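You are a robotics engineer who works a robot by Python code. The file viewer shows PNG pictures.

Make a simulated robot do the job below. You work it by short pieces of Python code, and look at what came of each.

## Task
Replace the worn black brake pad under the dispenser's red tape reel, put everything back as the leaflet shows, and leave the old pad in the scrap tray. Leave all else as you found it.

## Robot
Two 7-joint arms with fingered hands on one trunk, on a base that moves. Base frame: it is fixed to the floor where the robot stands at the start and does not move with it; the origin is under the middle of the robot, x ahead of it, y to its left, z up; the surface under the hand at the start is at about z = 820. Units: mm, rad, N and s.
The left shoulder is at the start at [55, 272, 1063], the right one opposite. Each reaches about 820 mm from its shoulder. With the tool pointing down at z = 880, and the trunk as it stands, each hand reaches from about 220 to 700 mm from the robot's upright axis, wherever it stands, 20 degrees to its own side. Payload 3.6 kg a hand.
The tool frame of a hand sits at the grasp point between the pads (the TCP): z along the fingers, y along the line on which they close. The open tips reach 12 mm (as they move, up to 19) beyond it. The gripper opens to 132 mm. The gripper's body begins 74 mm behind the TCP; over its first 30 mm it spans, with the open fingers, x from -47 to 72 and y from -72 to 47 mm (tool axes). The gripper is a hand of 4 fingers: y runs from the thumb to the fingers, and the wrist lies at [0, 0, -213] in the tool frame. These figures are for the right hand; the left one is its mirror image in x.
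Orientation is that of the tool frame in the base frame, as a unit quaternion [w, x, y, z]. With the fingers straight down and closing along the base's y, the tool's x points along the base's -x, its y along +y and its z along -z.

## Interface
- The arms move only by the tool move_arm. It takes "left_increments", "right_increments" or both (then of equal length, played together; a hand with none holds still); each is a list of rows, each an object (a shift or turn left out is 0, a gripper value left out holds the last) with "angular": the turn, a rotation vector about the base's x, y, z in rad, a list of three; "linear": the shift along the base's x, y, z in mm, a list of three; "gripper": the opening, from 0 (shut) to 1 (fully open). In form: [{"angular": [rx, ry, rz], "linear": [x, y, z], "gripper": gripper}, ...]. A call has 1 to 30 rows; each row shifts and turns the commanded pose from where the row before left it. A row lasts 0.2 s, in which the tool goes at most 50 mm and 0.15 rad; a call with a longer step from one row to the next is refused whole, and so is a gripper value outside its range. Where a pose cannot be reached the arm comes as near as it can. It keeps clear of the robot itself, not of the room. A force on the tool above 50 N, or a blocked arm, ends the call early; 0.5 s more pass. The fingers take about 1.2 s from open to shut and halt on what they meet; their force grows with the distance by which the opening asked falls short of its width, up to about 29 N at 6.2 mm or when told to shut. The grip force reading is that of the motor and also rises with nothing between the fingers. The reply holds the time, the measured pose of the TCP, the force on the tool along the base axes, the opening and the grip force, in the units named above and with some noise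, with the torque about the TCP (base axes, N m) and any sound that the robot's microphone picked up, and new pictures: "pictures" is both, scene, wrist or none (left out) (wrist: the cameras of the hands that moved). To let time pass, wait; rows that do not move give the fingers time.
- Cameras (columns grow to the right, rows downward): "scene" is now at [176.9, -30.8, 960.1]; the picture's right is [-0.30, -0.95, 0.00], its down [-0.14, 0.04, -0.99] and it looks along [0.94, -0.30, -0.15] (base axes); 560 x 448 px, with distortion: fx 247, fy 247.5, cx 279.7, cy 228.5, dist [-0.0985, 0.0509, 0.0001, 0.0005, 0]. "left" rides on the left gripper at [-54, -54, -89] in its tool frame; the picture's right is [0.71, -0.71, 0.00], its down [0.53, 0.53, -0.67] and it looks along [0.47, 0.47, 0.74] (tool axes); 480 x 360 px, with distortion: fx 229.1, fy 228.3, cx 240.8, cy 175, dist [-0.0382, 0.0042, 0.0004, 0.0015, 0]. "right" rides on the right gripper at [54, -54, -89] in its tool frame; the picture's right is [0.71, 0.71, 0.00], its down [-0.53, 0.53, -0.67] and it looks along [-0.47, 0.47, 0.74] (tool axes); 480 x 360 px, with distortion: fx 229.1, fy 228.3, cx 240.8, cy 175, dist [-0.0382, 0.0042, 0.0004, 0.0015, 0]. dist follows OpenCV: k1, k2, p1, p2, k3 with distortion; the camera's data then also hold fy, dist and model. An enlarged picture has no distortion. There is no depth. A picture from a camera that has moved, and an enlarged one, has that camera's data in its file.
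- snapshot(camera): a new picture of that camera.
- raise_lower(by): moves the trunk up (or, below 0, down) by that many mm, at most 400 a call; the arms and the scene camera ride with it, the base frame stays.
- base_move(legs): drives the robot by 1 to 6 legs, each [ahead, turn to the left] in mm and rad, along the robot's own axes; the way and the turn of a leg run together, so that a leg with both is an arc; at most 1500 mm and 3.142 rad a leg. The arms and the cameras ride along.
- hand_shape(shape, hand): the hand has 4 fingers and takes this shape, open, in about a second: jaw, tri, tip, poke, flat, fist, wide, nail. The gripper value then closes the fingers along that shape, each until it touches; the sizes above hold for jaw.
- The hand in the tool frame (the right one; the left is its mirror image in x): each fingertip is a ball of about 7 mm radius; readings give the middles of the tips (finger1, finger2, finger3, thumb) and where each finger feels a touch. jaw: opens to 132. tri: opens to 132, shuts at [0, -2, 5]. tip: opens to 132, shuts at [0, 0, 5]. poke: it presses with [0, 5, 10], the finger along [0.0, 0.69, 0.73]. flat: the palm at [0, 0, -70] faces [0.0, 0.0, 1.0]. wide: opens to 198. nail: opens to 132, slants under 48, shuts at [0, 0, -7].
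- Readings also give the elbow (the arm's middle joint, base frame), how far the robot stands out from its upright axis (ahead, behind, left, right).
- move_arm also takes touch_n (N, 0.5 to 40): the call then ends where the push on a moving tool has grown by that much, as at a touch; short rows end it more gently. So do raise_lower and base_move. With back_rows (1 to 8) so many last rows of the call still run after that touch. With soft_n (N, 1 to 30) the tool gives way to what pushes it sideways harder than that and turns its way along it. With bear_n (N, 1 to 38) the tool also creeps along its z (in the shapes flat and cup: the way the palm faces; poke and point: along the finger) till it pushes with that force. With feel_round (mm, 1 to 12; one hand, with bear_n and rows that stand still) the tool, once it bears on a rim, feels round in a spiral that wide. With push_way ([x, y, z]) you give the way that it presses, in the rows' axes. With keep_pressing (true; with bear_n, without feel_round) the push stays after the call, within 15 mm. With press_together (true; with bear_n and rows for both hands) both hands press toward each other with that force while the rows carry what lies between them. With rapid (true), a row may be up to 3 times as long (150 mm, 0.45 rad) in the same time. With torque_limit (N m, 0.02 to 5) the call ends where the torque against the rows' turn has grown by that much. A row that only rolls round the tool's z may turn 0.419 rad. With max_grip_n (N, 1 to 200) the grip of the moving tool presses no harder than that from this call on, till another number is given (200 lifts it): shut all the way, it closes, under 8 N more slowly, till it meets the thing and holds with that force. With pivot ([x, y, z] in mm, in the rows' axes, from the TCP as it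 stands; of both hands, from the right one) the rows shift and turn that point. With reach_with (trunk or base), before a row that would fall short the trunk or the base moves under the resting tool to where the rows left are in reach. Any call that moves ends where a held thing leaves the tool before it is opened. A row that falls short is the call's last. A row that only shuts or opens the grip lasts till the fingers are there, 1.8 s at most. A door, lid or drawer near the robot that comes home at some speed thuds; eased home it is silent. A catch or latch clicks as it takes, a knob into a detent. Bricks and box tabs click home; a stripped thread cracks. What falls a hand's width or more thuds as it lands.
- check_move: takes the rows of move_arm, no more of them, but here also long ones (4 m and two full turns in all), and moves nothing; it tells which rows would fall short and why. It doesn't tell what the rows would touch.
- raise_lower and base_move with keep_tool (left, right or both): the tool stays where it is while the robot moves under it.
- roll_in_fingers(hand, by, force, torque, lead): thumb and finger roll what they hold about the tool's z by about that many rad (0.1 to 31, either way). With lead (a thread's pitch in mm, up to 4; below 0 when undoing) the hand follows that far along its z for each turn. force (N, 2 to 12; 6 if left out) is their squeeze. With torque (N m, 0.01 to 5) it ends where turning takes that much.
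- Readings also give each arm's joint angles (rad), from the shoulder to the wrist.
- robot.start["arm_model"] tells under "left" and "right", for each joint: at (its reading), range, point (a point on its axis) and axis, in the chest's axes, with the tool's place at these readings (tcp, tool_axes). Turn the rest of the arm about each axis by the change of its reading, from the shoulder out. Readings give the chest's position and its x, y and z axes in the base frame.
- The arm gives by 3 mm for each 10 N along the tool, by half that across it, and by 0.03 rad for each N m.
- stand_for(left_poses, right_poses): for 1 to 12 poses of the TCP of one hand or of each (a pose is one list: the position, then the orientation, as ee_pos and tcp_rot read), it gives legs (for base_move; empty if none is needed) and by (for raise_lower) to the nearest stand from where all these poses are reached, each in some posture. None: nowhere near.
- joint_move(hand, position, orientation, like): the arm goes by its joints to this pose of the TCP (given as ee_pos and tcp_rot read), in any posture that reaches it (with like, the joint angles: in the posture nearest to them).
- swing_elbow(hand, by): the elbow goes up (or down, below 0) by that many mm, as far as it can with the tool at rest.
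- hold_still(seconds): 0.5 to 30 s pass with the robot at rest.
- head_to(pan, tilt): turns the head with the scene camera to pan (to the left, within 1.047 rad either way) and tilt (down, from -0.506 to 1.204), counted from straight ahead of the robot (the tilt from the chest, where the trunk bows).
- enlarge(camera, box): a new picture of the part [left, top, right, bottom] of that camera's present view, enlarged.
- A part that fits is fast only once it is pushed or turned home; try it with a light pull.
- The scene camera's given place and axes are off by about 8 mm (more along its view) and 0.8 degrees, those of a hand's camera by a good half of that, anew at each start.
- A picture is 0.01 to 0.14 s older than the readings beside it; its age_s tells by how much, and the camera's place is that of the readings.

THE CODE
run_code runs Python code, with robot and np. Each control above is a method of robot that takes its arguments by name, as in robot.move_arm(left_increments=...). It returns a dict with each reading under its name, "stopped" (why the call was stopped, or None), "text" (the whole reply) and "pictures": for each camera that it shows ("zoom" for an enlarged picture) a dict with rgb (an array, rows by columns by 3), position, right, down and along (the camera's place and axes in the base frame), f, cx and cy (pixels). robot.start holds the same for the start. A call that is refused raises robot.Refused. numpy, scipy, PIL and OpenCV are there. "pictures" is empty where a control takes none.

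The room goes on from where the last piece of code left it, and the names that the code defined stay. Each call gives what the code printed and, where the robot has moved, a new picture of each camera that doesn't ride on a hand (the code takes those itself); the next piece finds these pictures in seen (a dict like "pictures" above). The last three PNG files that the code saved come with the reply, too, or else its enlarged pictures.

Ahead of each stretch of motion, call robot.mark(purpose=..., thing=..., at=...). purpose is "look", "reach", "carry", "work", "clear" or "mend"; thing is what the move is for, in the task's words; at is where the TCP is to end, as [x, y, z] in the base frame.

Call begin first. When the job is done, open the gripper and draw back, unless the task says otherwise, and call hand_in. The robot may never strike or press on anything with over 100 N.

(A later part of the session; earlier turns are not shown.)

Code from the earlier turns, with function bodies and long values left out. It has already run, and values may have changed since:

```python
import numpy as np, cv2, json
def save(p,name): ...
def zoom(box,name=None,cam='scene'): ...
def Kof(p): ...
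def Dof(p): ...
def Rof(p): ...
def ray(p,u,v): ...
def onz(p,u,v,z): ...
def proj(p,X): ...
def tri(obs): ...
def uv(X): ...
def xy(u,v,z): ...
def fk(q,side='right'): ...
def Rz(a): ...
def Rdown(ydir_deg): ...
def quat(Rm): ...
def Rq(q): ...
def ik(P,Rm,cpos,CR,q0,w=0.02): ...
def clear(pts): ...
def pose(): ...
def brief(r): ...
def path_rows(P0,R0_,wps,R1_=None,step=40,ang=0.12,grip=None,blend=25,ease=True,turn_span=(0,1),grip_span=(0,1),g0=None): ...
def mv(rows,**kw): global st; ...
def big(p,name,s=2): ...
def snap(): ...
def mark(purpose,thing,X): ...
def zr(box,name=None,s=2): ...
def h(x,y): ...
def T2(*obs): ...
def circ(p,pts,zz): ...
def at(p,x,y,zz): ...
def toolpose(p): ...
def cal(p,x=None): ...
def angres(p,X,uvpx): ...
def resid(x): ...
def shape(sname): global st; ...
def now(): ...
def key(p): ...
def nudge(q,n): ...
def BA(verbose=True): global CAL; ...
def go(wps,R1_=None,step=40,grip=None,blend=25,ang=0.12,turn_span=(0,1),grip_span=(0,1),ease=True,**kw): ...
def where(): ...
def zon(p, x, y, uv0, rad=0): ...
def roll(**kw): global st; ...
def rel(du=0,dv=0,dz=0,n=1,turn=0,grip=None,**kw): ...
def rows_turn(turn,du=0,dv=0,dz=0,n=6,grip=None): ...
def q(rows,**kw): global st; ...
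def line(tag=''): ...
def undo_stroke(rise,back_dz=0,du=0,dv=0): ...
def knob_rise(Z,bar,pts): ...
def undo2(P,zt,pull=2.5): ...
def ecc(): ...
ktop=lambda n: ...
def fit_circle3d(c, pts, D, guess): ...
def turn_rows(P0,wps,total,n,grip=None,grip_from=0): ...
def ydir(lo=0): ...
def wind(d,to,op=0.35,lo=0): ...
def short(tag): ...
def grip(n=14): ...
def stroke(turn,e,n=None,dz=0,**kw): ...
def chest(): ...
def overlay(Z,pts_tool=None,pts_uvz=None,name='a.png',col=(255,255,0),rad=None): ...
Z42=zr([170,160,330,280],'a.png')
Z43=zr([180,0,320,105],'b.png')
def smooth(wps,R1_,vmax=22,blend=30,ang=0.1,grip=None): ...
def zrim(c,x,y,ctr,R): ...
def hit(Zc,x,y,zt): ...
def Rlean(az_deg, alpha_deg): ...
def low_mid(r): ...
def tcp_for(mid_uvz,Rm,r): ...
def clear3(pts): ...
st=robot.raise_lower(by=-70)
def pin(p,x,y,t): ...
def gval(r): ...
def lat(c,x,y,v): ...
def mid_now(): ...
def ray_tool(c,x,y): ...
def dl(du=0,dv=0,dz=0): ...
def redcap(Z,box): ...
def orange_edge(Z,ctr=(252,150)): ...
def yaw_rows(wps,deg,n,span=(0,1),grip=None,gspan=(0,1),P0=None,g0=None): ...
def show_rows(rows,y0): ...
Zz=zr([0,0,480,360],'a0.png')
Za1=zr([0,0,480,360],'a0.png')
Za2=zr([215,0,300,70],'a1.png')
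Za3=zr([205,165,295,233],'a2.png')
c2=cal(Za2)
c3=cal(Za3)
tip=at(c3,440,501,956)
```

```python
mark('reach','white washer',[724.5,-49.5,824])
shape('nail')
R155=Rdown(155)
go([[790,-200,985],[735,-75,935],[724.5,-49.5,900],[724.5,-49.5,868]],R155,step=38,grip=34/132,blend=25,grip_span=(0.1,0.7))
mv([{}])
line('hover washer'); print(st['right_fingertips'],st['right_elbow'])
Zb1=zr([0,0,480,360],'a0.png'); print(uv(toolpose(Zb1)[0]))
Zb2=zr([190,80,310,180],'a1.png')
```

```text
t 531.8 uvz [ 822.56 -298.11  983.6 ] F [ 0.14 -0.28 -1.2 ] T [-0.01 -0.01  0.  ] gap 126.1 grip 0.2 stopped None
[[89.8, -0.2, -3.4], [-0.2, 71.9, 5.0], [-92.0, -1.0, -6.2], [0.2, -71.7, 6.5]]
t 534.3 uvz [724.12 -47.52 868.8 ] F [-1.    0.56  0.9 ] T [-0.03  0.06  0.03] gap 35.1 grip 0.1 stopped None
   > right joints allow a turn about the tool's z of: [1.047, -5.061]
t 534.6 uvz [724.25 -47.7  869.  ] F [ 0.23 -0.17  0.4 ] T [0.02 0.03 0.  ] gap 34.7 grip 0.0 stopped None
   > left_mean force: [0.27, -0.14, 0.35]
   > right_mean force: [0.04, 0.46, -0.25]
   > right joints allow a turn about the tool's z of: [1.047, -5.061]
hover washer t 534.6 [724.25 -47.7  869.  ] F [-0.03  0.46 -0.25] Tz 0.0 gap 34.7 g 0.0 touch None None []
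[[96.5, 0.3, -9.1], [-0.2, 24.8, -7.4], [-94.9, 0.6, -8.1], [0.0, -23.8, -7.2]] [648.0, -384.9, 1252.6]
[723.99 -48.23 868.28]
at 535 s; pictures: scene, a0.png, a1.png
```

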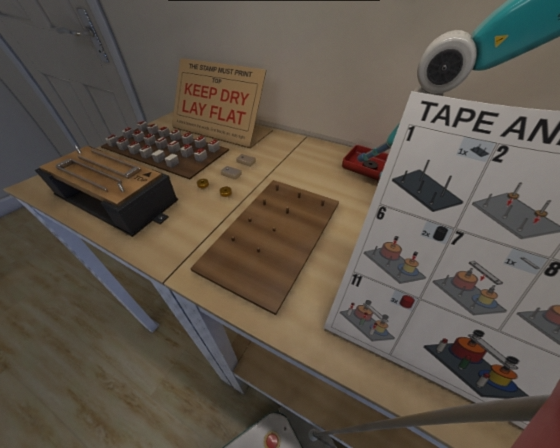

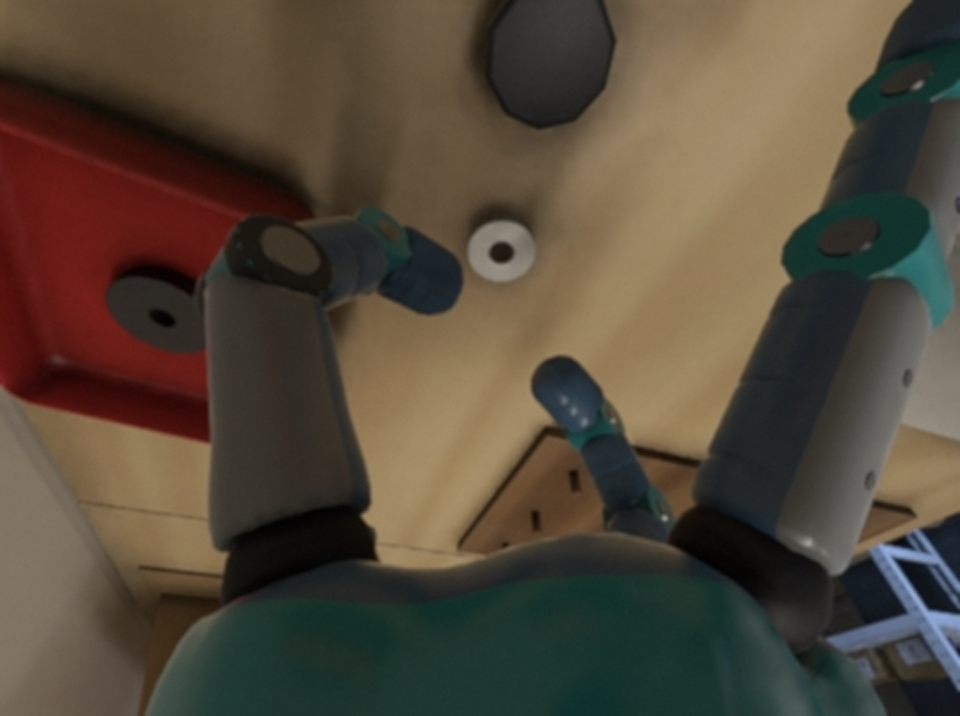

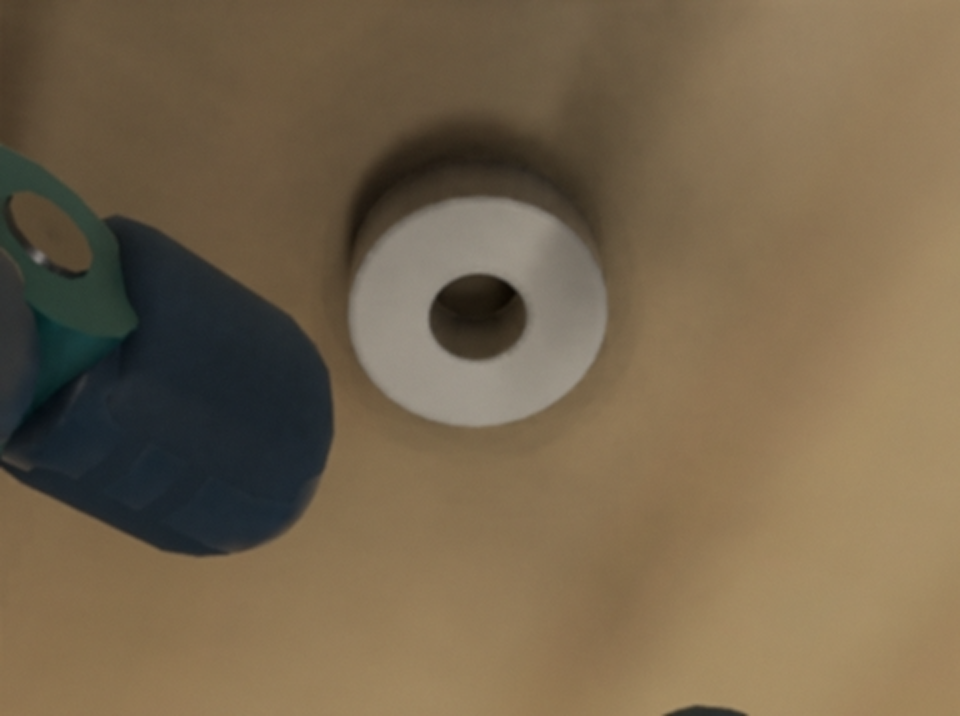

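```python
c=cal(Zb2); c1=cal(Zb1); Tb=uv(toolpose(Zb2)[0])
pts=[(349,312),(608,312),(479,197),(479,427),(386,231),(572,231),(388,394),(570,394)]
for zz in (826,827,828): print(zz,circ(c,pts,zz),at(c,478,317,zz))
print('knob',circ(c1,[(488,80),(500,20),(615,42),(608,85),(578,118),(540,128),(507,113)],840))
print('tray rim',at(c1,310,218,848),at(c1,207,440,848),at(c1,0,100,848),at(c1,10,395,848))
Pp,Rp=now()
for t in st['right_fingertips']: print(np.round(uv(Pp+Rp@np.array(t)),1))
```

```text
826 (array([721.33, -45.88]), np.float64(24.6), 0.13) [721.44 -45.96 826.  ]
827 (array([721.58, -46.4 ]), np.float64(24.4), 0.13) [721.68 -46.48 827.  ]
828 (array([721.82, -46.93]), np.float64(24.2), 0.13) [721.93 -47.01 828.  ]
knob (array([ 732.63, -105.78]), np.float64(30.3), 0.31)
tray rim [782.11 -49.59 848.  ] [817.48  75.95 848.  ] [853.16 -55.46 848.  ] [889.4   68.94 848.  ]
[ 682.4 -135.3  877.4]
[701.7 -37.4 875.9]
[764.3  37.7 876.3]
[745.5 -58.5 875.3]
at 535 s; pictures: none, as the robot has not moved
```

```python
cur=np.array([724.1,-48.0,868.6]); d_=np.array([721.7,-46.7,825.5])-cur
mv([{'linear':dl(*(d_*k))} for k in [0.15,0.3,0.28,0.17,0.1]]+[{}])
line('low'); print(st['right_fingertips'])
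Zc2=zr([190,110,310,205],'a1.png'); print(uv(toolpose(Zc2)[0]))
```

```text
t 535.9 uvz [719.7  -48.39 825.2 ] F [-0.41  0.04  0.  ] T [ 0.01 -0.04  0.02] gap 34.3 grip 0.0 stopped None
   > right joints allow a turn about the tool's z of: [1.047, -5.061]
low t 535.9 [719.7  -48.39 825.2 ] F [-0.41  0.04  0.  ] Tz 0.02 gap 34.3 g 0.0 touch None None []
[[97.0, 0.0, -10.2], [-0.2, 24.8, -7.4], [-94.9, 0.6, -8.1], [0.0, -23.8, -7.2]]
[722.23 -48.23 825.55]
at 536 s; pictures: scene, a1.png
```

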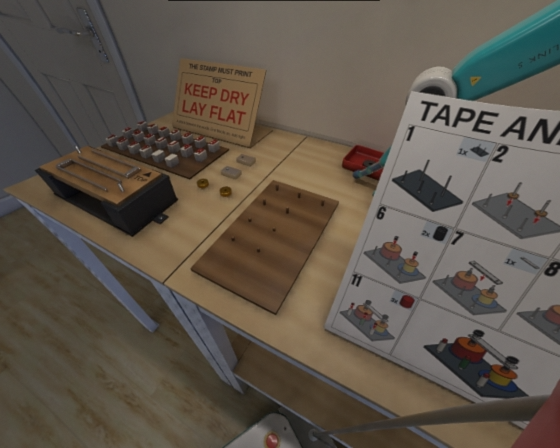

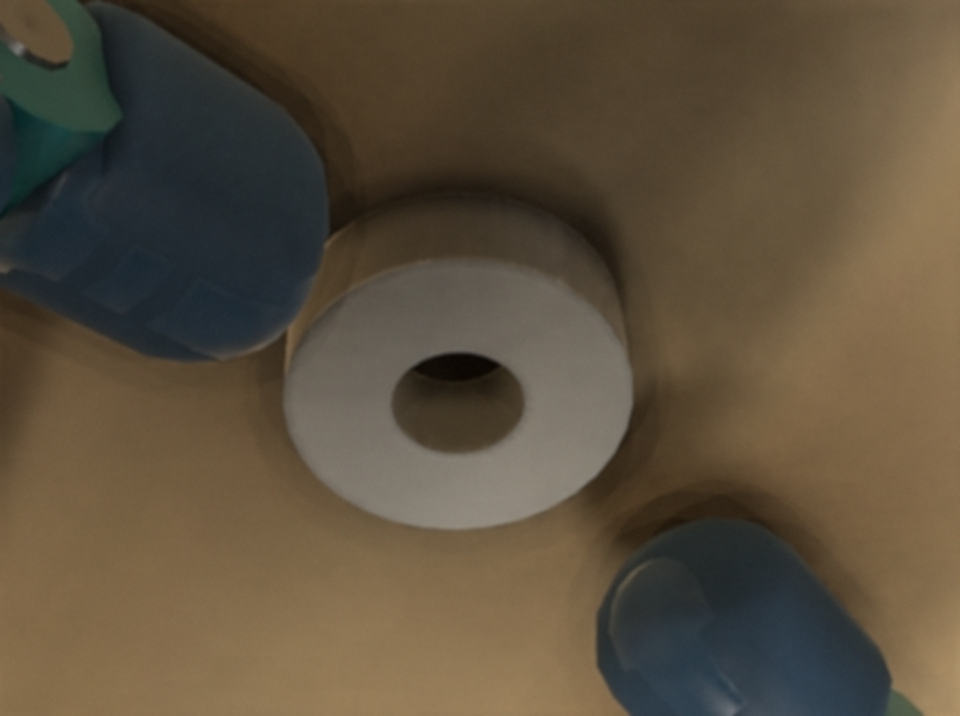

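```python
c=cal(Zc2); Pp,Rp=toolpose(Zc2)
pts=[(284,398),(633,392),(460,258),(460,529),(332,303),(585,298),(338,492),(582,488)]
for zz in (826.5,827.5,828.5):
    cc=circ(c,pts,zz); print(zz,cc,Rp.T@(np.array(xy(cc[0][0],cc[0][1],zz))-Pp))
print('near bottom edge', at(c,460,192,820.5),at(c,460,192,821.5))
```

```text
826.5 (array([722.78, -46.24]), np.float64(24.6), 0.05) [-2.04  0.37 -0.95]
827.5 (array([723.1, -47. ]), np.float64(24.3), 0.05) [-1.48 -0.24 -1.96]
828.5 (array([723.43, -47.77]), np.float64(24.1), 0.05) [-0.93 -0.85 -2.96]
near bottom edge [727.43 -58.98 820.5 ] [727.68 -59.57 821.5 ]
at 536 s; pictures: none, as the robot has not moved
```

```python
mv([{'linear':dl(1.3,0.4,-1.5)}]+[{'linear':[0,0,-1]}]*7,touch_n=3)
line('stand'); print(st['right_fingertips'])
mv([{'gripper':0.0},{},{}],max_grip_n=5,bear_n=3)
line('shut'); print(st['right_fingertips'])
Zd2=zr([190,110,310,205],'a1.png'); print(uv(toolpose(Zd2)[0]))
```

```text
t 538.1 uvz [722.01 -46.93 818.8 ] F [ 1.08 -0.44  1.8 ] T [ 0.01 -0.01  0.  ] gap 35.0 grip 0.0 stopped stopped in row 8 (right hand): the force on the tool changed by as much as was asked; the commanded pose now lies on the row's line, as far along as the tool got
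   > right_touch: [-, [0.2, 19.9, 0.4], -, [0.7, -23.9, -1.0]]
   > right joints allow a turn about the tool's z of: [1.047, -5.061]
   > stopped in row 8 (right hand): the force on the tool changed by as much as was asked; the commanded pose now lies on the row's line, as far along as the tool got
stand t 538.1 [722.01 -46.93 818.8 ] F [ 1.08 -0.44  1.8 ] Tz 0.0 gap 35.0 g 0.0 touch [None, [0.2, 19.9, 0.4], None, [0.7, -23.9, -1.0]] stopped in row 8 (right hand): the force on the tool changed by as much as was asked; the commanded pose now lies on the row's line, as far along as the tool got ["stopped in row 8 (right hand): the force on the tool changed by as much as was asked; the commanded pose now lies on the row's line, as far along as the tool got"]
[[97.0, 0.0, -10.2], [-0.2, 24.8, -7.4], [-94.9, 0.6, -8.1], [0.0, -23.8, -7.2]]
t 539.2 uvz [722.26 -46.59 818.7 ] F [-0.59 -0.09  2.4 ] T [ 0.04 -0.04  0.01] gap 22.2 grip 4.8 stopped None
   > left_mean force: [-0.15, 0.13, 0.01]
   > right_mean force: [-0.41, -0.09, 2.56]
   > right_touch: [-, [0.7, 12.0, -5.5], [-93.4, -0.6, -1.2], [0.8, -14.4, -4.9]]
   > right joints allow a turn about the tool's z of: [1.047, -5.061]
shut t 539.2 [722.26 -46.59 818.7 ] F [-0.39 -0.15  2.56] Tz 0.01 gap 22.2 g 4.8 touch [None, [0.7, 12.0, -5.5], [-93.4, -0.6, -1.2], [0.8, -14.4, -4.9]] None []
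[[95.5, -0.2, -8.9], [-0.2, 16.1, -8.6], [-92.5, 0.5, -7.7], [-0.4, -18.1, -7.6]]
[722.12 -46.58 817.89]
at 539 s; pictures: scene, a1.png
```

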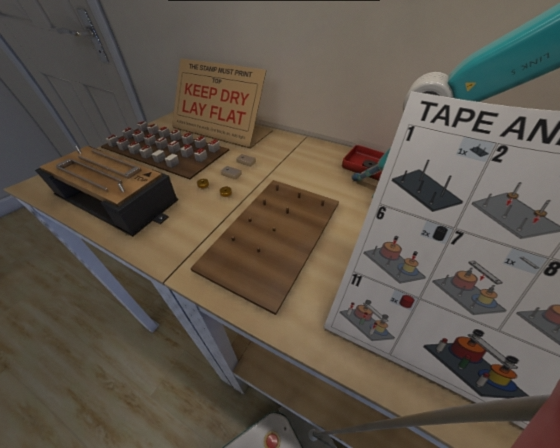

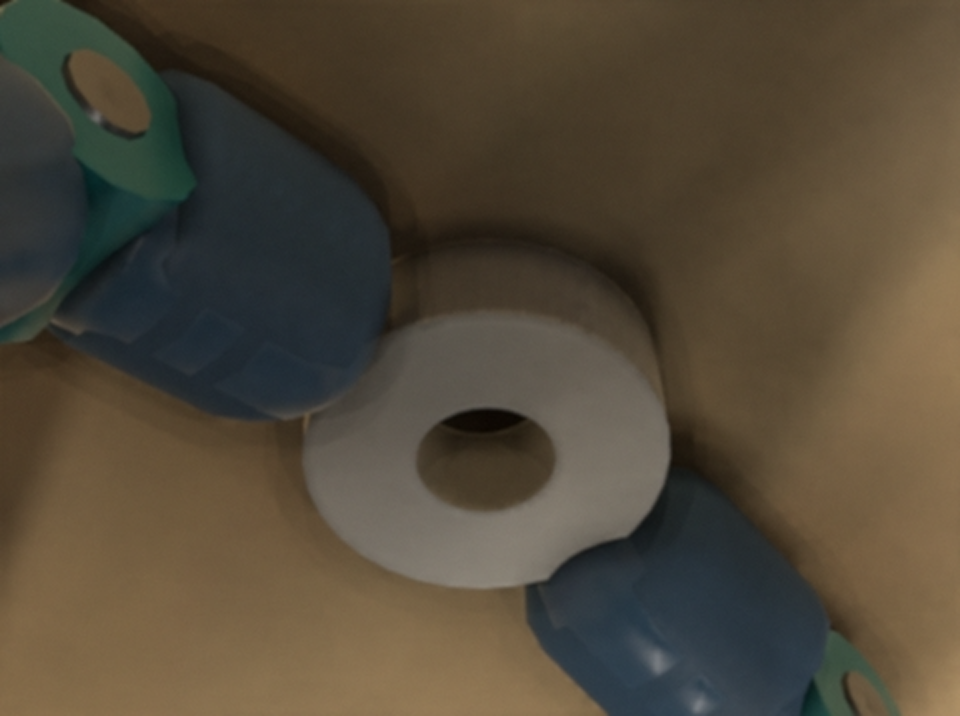

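```python
mark('carry','white washer',[822.5,-217,939])
mv([{'linear':[0,0,d]} for d in [4,8,8,8,8,8]])
line('lift'); print(st['right_fingertips'])
Ze2=zr([190,110,310,205],'a1.png'); print(uv(toolpose(Ze2)[0]))
```

```text
t 540.9 uvz [721.06 -46.06 862.6 ] F [-0.22 -0.54  0.  ] T [-0.01 -0.03  0.03] gap 20.0 grip 2.9 stopped None
   > right_touch: [-, [1.8, 11.1, -7.6], -, [1.9, -12.9, -6.6]]
   > right joints allow a turn about the tool's z of: [1.047, -5.061]
lift t 540.9 [721.06 -46.06 862.6 ] F [-0.22 -0.54  0.  ] Tz 0.03 gap 20.0 g 2.9 touch [None, [1.8, 11.1, -7.6], None, [1.9, -12.9, -6.6]] None []
[[90.4, -0.5, -4.0], [-0.4, 15.6, -6.4], [-86.2, 0.2, -0.8], [-0.1, -16.2, -7.2]]
[720.95 -46.04 862.28]
at 541 s; pictures: scene, a1.png
```

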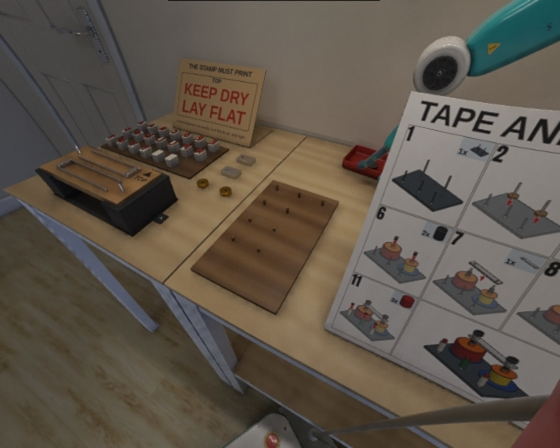

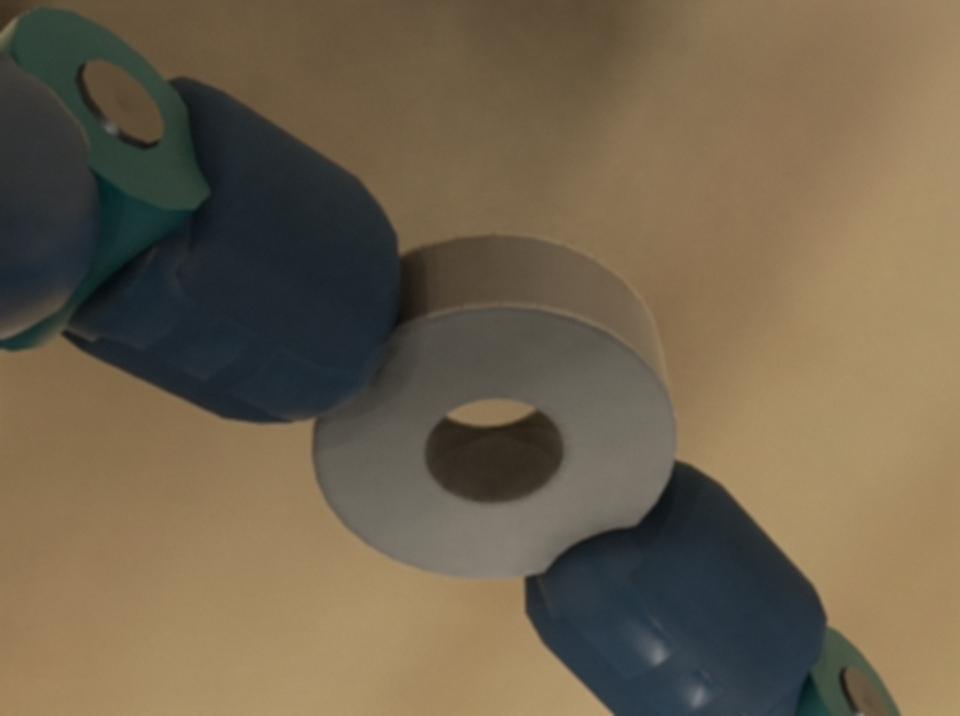

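```python
go([[724,-50,925],[775,-130,1000],[822.8,-217,998],[822.8,-217,985]],R155,step=32,blend=35)
mv([{}])
line('over post'); print(st['right_fingertips'])
Zf2=zr([190,80,310,205],'a1.png'); print(uv(toolpose(Zf2)[0]))
```

```text
t 543.2 uvz [ 824.61 -218.28  985.6 ] F [-0.74 -1.12  0.2 ] T [-0.01  0.02  0.02] gap 19.8 grip 2.6 stopped None
   > right_touch: [-, [2.3, 11.2, -7.8], -, [1.9, -13.1, -7.4]]
   > right joints allow a turn about the tool's z of: [1.571, -4.189]
t 543.5 uvz [ 824.85 -220.57  986.3 ] F [ 0.05  0.31 -0.6 ] T [-0.02  0.04  0.04] gap 18.9 grip 3.2 stopped None
   > left_mean force: [-0.1, -0.09, 0.26]
   > right_mean force: [-0.23, 0.17, 0.09]
   > right_touch: [-, [2.6, 9.9, -7.0], -, [2.1, -13.3, -7.5]]
   > right joints allow a turn about the tool's z of: [1.571, -4.189]
over post t 543.5 [ 824.85 -220.57  986.3 ] F [-0.25  0.13  0.09] Tz 0.04 gap 18.9 g 3.2 touch [None, [2.6, 9.9, -7.0], None, [2.1, -13.3, -7.5]] None []
[[90.4, -0.5, -4.0], [-0.6, 14.9, -7.7], [-87.0, 0.3, -1.6], [0.5, -17.1, -5.7]]
[ 824.12 -218.87  985.98]
at 544 s; pictures: scene, a1.png
```

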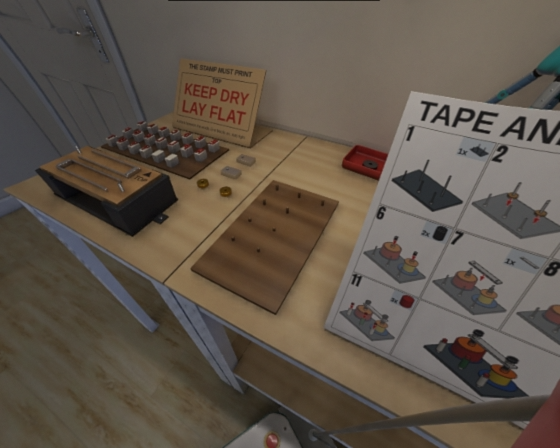

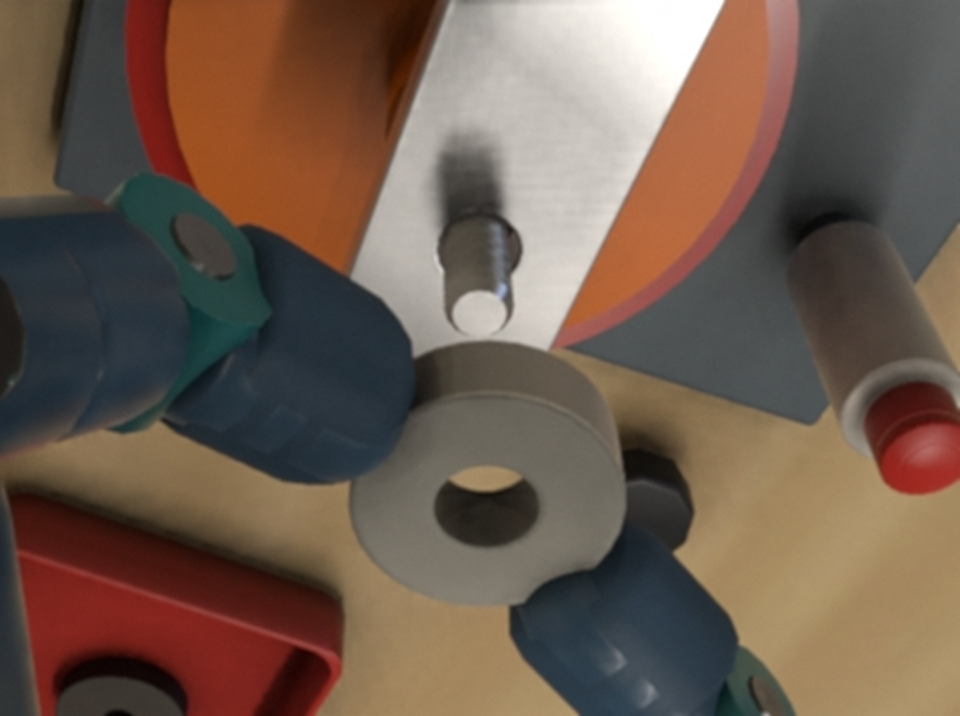

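```python
c=cal(Zf2); Tf=uv(toolpose(Zf2)[0])
tip=at(c,479,313,956); print('tip',tip,'hole in bar',at(c,480,250,941))
pts=[(350,503),(627,500),(490,394),(488,605),(400,425),(585,423),(392,576)]
for dz in (9,10,11): print(dz,circ(c,pts,Tf[2]+dz),at(c,487,506,Tf[2]+dz))
print('near bottom',at(c,488,341,Tf[2]+2.8))
cd=cal(Zd2); Td=uv(toolpose(Zd2)[0]); 
print('on table', circ(cd,[(303,455),(671,450),(487,311),(480,588),(350,545),(620,355)],Td[2]+10),Td, at(cd,487,240,Td[2]+2.8))
```

```text
tip [ 821.9  -216.28  956.  ] hole in bar [ 821.11 -215.89  941.  ]
9 (array([ 824.05, -220.74]), np.float64(23.8), 0.1) [ 824.28 -220.85  994.98]
10 (array([ 824.41, -221.53]), np.float64(23.6), 0.1) [ 824.64 -221.63  995.98]
11 (array([ 824.77, -222.31]), np.float64(23.3), 0.1) [ 825.   -222.42  996.98]
near bottom [ 828.84 -232.84  988.78]
on table (array([722.15, -47.58]), np.float64(24.0), 0.08) [722.12 -46.58 817.89] [726.42 -59.19 820.69]
at 544 s; pictures: none, as the robot has not moved
```

```python
d_=np.array([-2.0,4.2,-29.5])
mv([{'linear':dl(d_[0]*a,d_[1]*a,d_[2]*b)} for a,b in [(0.35,0.18),(0.4,0.32),(0.25,0.28),(0,0.15),(0,0.07)]]+[{}])
line('near')
Zg2=zr([205,125,295,200],'a1.png'); print(uv(toolpose(Zg2)[0]))
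```

```text
t 544.9 uvz [ 821.07 -213.06  954.9 ] F [ 0.6  0.7 -0.6] T [0.01 0.02 0.03] gap 19.5 grip 2.7 stopped None
   > right_touch: [-, [2.0, 11.6, -7.2], -, [2.1, -13.1, -6.5]]
   > right joints allow a turn about the tool's z of: [1.571, -4.363]
near t 544.9 [ 821.07 -213.06  954.9 ] F [ 0.6  0.7 -0.6] Tz 0.03 gap 19.5 g 2.7 touch [None, [2.0, 11.6, -7.2], None, [2.1, -13.1, -6.5]] None []
[ 820.79 -212.58  955.97]
at 545 s; pictures: scene, a1.png
```

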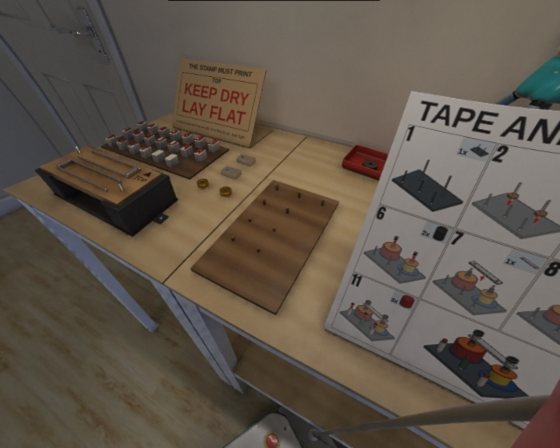

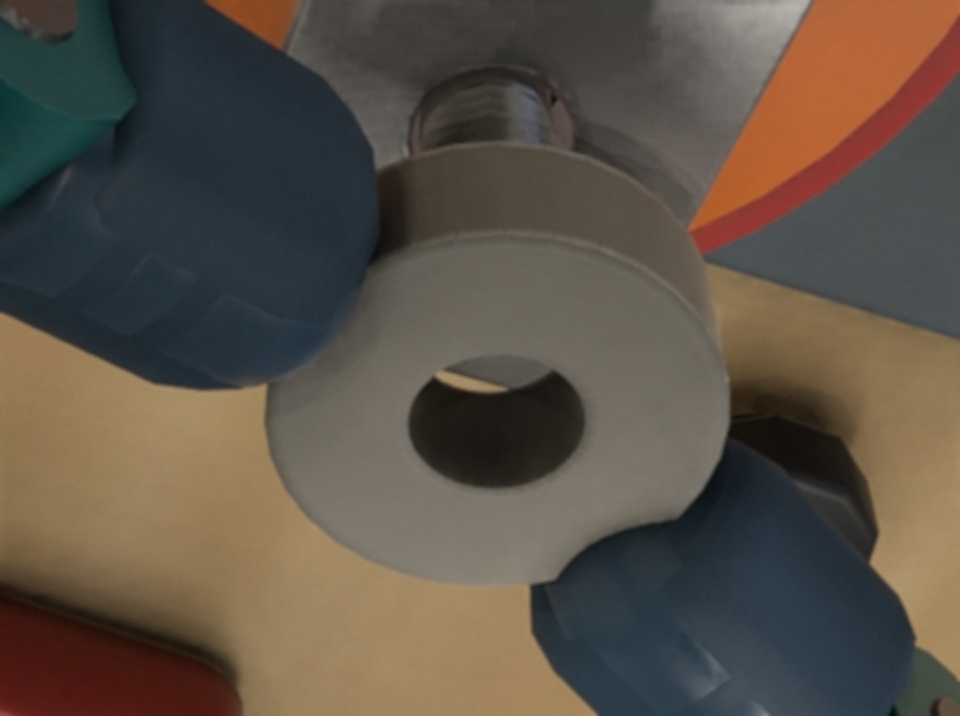

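```python
c=cal(Zg2); Tg=uv(toolpose(Zg2)[0])
print('bar hole',circ(c,[(405,140),(425,98),(490,66),(550,88),(578,135)],941))
print('post near edge',at(c,483,80,941),'sides',at(c,412,140,941),at(c,553,140,941))
pts=[(265,420),(730,410),(497,234),(495,586),(370,270),(640,277),(335,540)]
for dz in (8.5,10): print(dz,circ(c,pts,Tg[2]+dz),at(c,496,421,Tg[2]+dz))
print('near bottom',at(c,497,142,Tg[2]+2.8))
print('bar end',at(c,450,368,941),at(c,515,389,941))
c0=cal(Za3); print('ref: bar end mid - tip',(at(c0,292,492,941)+at(c0,594,491,941))/2-at(c0,440,501,956), 'hole-tip',at(c0,445,362,941)-at(c0,440,501,956))
```

```text
bar hole (array([ 820.43, -215.41]), np.float64(10.3), 0.09)
post near edge [ 822.51 -219.23  941.  ] sides [ 824.93 -213.9   941.  ] [ 817.04 -216.83  941.  ]
8.5 (array([ 820.21, -213.44]), np.float64(24.1), 0.14) [ 820.29 -213.65  964.47]
10 (array([ 820.75, -214.63]), np.float64(23.7), 0.13) [ 820.83 -214.83  965.97]
near bottom [ 825.18 -226.25  958.77]
bar end [ 816.37 -198.3   941.  ] [ 811.72 -198.13  941.  ]
ref: bar end mid - tip [ -0.92  17.43 -15.  ] hole-tip [ -0.64  -0.11 -15.  ]
at 545 s; pictures: none, as the robot has not moved
```

```python
mv([{'linear':dl(0.5,-1.3,-1)},{'linear':dl(0,0,-1)},{'linear':dl(0,0,-1)},{'linear':dl(0,0,-1)},{},{}],touch_n=2)
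line('feed')
Zh2=zr([205,125,295,200],'a1.png'); print(uv(toolpose(Zh2)[0]))
```

```text
t 546.3 uvz [ 821.16 -214.26  952.7 ] F [-0.24 -0.44  0.8 ] T [-0.02  0.07 -0.01] gap 19.5 grip 3.0 stopped None
   > left_mean force: [-0.14, -0.1, 0.06]
   > right_mean force: [0.08, 0.23, 0.18]
   > right_touch: [-, [2.4, 10.6, -6.9], -, [2.1, -12.1, -7.6]]
   > right joints allow a turn about the tool's z of: [1.571, -4.363]
feed t 546.3 [ 821.16 -214.26  952.7 ] F [0.04 0.24 0.18] Tz -0.01 gap 19.5 g 3.0 touch [None, [2.4, 10.6, -6.9], None, [2.1, -12.1, -7.6]] None []
[ 821.98 -214.25  951.98]
at 546 s; pictures: scene, a1.png
```

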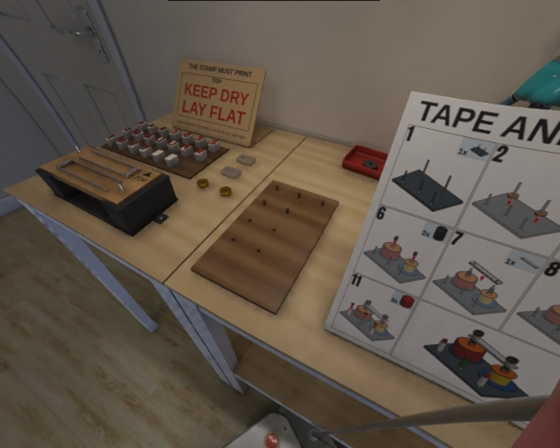

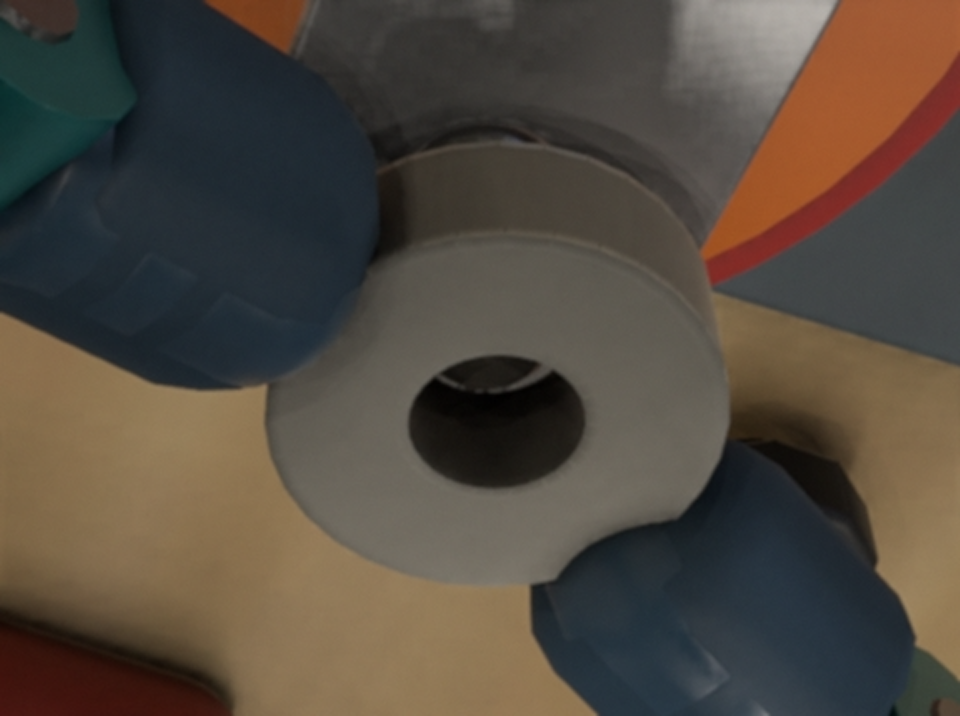

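```python
mv([{'linear':dl(0,0,-1.5)}]*2+[{'linear':dl(0,0,-2.5)}]*3+[{'linear':dl(0,0,-1.2)}]*3+[{}],touch_n=2.5)
line('seat')
Zi2=zr([205,125,295,200],'a1.png'); print(uv(toolpose(Zi2)[0]))
```

```text
t 548.3 uvz [ 820.71 -214.63  938.2 ] F [-0.23  0.17  0.7 ] T [-0.02 -0.    0.  ] gap 19.9 grip 2.9 stopped None
   > right_touch: [-, [1.9, 11.9, -4.6], -, [1.5, -12.7, -6.4]]
   > right joints allow a turn about the tool's z of: [1.571, -4.363]
seat t 548.3 [ 820.71 -214.63  938.2 ] F [-0.23  0.17  0.7 ] Tz 0.0 gap 19.9 g 2.9 touch [None, [1.9, 11.9, -4.6], None, [1.5, -12.7, -6.4]] None []
[ 823.1  -214.94  937.9 ]
at 548 s; pictures: scene, a1.png
```

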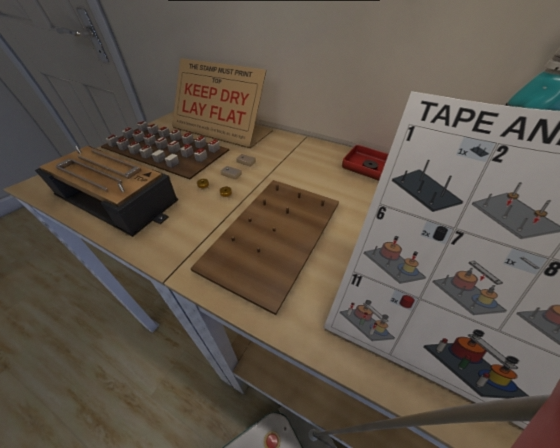

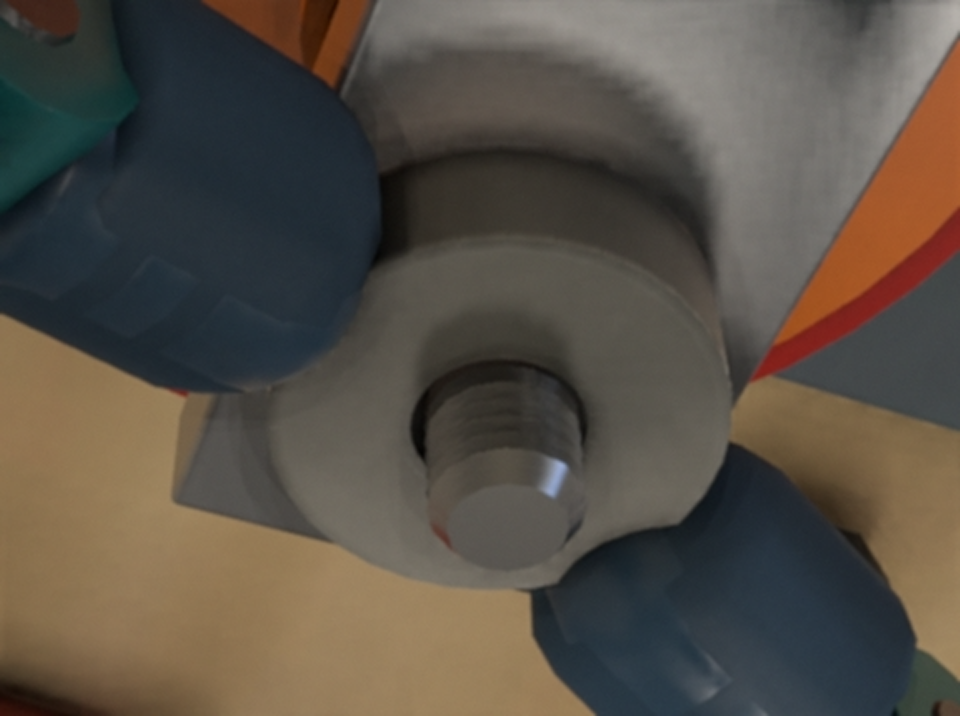

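```python
mark('clear','white washer',[822,-215,985])
mv([{'gripper':36/132},{'linear':[0,0,8]},{'linear':[0,0,22]},{'linear':[0,0,18]}],max_grip_n=10)
Zj3=zr([190,70,310,205],'a2.png')
mark('reach','black knob',[667,-428,835])
shape('jaw')
go([[760,-300,985],[680,-410,950],[667,-428,915],[667,-428,872]],R155,step=38,grip=gval(29),blend=25,grip_span=(0.0,0.55))
mv([{}])
line('hover knob Y'); print(st['right_fingertips'],st['right_elbow'])
Zk3=zr([0,0,480,360],'a0.png'); print(uv(toolpose(Zk3)[0]))
Zk4=zr([190,80,310,180],'a1.png')
```

```text
t 550.6 uvz [ 822.79 -213.7   984.9 ] F [-0.4  -0.67  0.4 ] T [ 0.    0.04 -0.01] gap 36.4 grip 0.1 stopped None
   > right joints allow a turn about the tool's z of: [1.571, -4.363]
t 551.5 uvz [ 822.94 -213.38  984.8 ] F [ 0.13 -0.18  0.  ] T [-0.01 -0.01  0.02] gap 131.3 grip 0.0 stopped None
[[68.8, 0.3, 7.4], [-0.5, 70.9, 6.1], [-74.1, 0.1, 4.5], [-0.5, -70.5, 5.8]]
t 556.6 uvz [ 667.89 -431.74  874.  ] F [-0.49  0.53  0.1 ] T [ 0.   -0.01 -0.02] gap 43.9 grip 0.2 stopped None
   > right joints allow a turn about the tool's z of: [2.793, -4.014]
t 556.9 uvz [ 668.   -431.83  874.3 ] F [ 0.94 -0.16  0.2 ] T [-0.    0.01 -0.03] gap 43.9 grip 0.0 stopped None
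   > left_mean force: [-0.37, 0.01, -0.03]
   > right_mean force: [0.1, -0.31, -0.44]
   > right joints allow a turn about the tool's z of: [2.793, -4.014]
hover knob Y t 556.9 [ 668.   -431.83  874.3 ] F [ 0.15 -0.29 -0.44] Tz -0.03 gap 43.9 g 0.0 touch None None []
[[27.9, 0.3, 5.0], [-0.6, 29.2, 5.0], [-29.1, 0.4, 4.3], [0.1, -29.1, 5.4]] [315.5, -592.6, 1147.8]
[ 667.77 -431.12  872.75]
at 557 s; pictures: scene, a2.png, a0.png, a1.png
```

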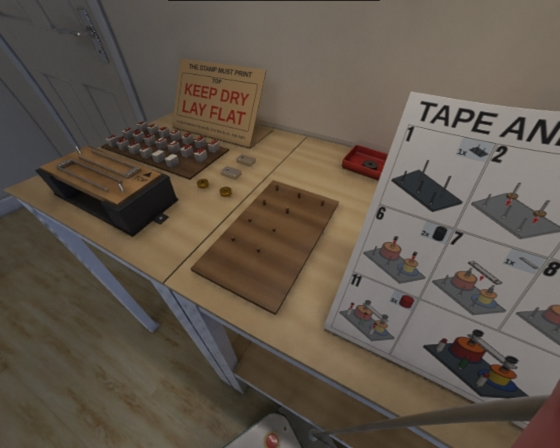

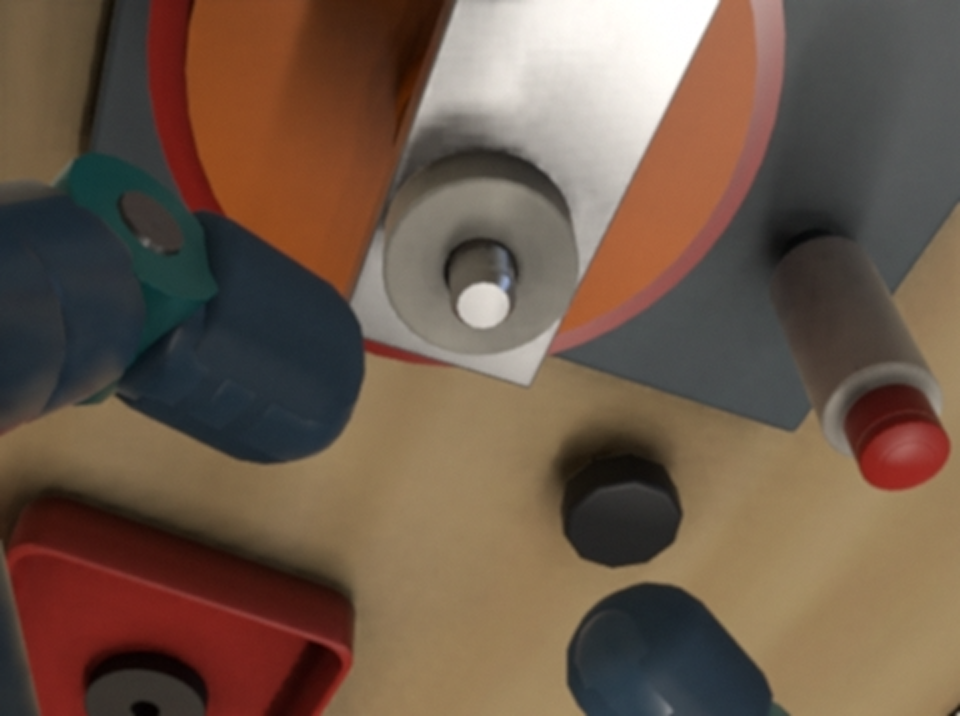

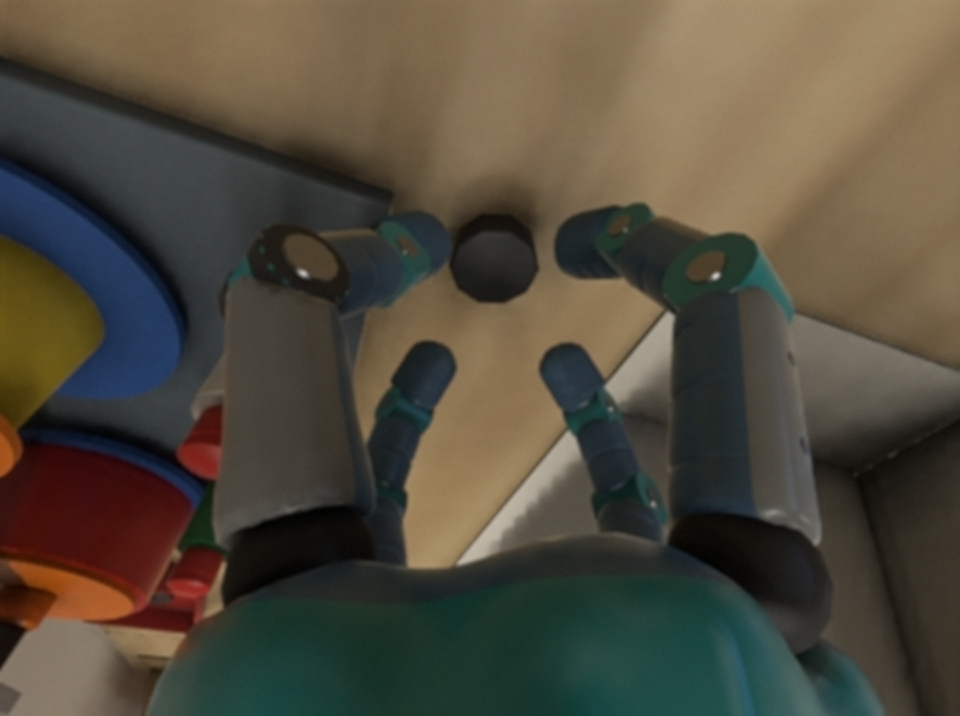

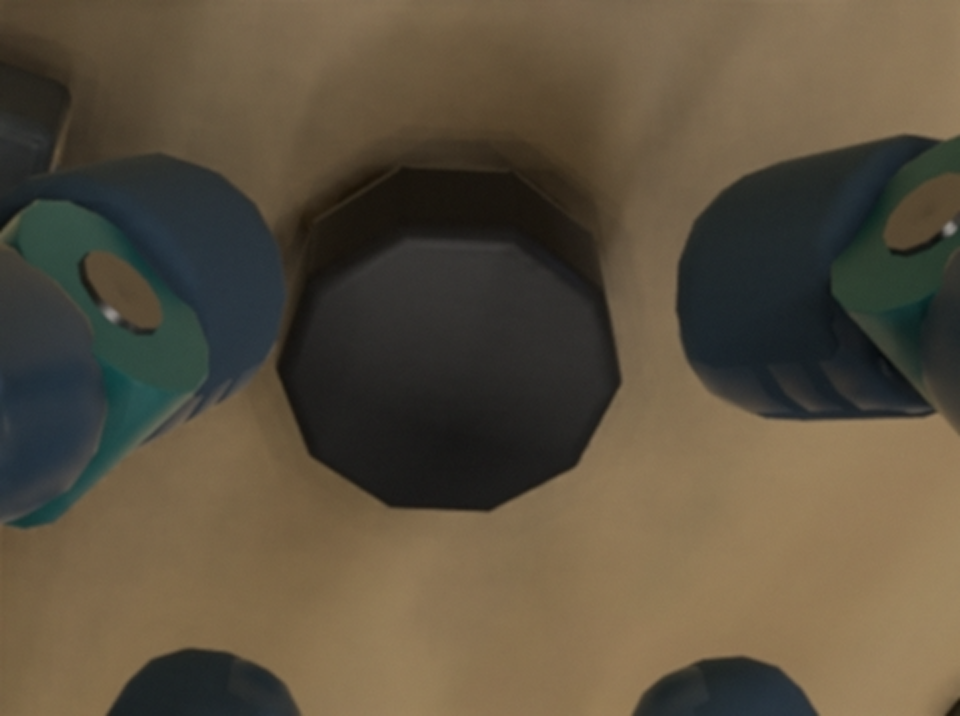

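```python
cp,CR=chest(); qj=np.array(st['right_joint angles']); print(qj)
res=ik(*now(),cp,CR,qj); print(res[0]); print([np.round(uv(p_)) for p_ in res[2]], clear3(res[2]))
res2=ik(np.array(xy(669,-431,835)),R155,cp,CR,qj); print([np.round(uv(p_)) for p_ in res2[2]], clear3(res2[2]))
c=cal(Zk4)
pts=[(277,368),(308,455),(390,508),(490,512),(577,467),(622,380),(604,293),(520,238),(403,235),(308,277)]
for zz in (839,841): print(zz,circ(c,pts,zz))
print('bottom',circ(c,[(310,222),(401,166),(511,170),(595,235)],821))
print('base corner',at(c,68,95,822),at(cal(Zk3),392,205,835.5))
```

```text
[-0.92  0.59  0.67  1.9  -2.16  1.43  0.9 ]
[-0.91  0.59  0.67  1.9  -2.16  1.43  0.9 ]
[array([ 328., -221., 1294.]), array([ 377., -267., 1301.]), array([ 377., -350., 1257.]), array([ 405., -537., 1143.]), array([ 495., -518., 1114.]), array([ 668., -431., 1086.]), array([ 668., -431., 1031.])] 21.043629945751004
[array([ 328., -221., 1294.]), array([ 377., -267., 1301.]), array([ 378., -347., 1251.]), array([ 407., -526., 1126.]), array([ 495., -511., 1089.]), array([ 669., -431., 1048.]), array([ 669., -431.,  993.])] 7.0753581221315605
839 (array([ 667.6 , -426.46]), np.float64(31.3), 0.36)
841 (array([ 668.07, -427.61]), np.float64(30.8), 0.35)
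bottom (array([ 666.04, -422.34]), np.float64(34.6), 0.02)
base corner [ 707.   -432.71  822.  ] [ 706.07 -435.44  835.5 ]
at 557 s; pictures: none, as the robot has not moved
```

```python
prev=seen['scene']
mark('look','leaflet',[667.8,-431,873])
r=robot.head_to(pan=-1.04,tilt=0.35)
p=r['pictures']['scene']; big(p,'a0.png')
print(proj(p,[544,-443,1092]),proj(p,[544,-29,1092]),proj(p,[495,-518,1114]),proj(p,[668,-431,1086]))
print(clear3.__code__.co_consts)
```

```text
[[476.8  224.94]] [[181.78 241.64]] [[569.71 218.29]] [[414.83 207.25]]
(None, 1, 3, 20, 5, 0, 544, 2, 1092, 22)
at 558 s; pictures: scene, a0.png
```

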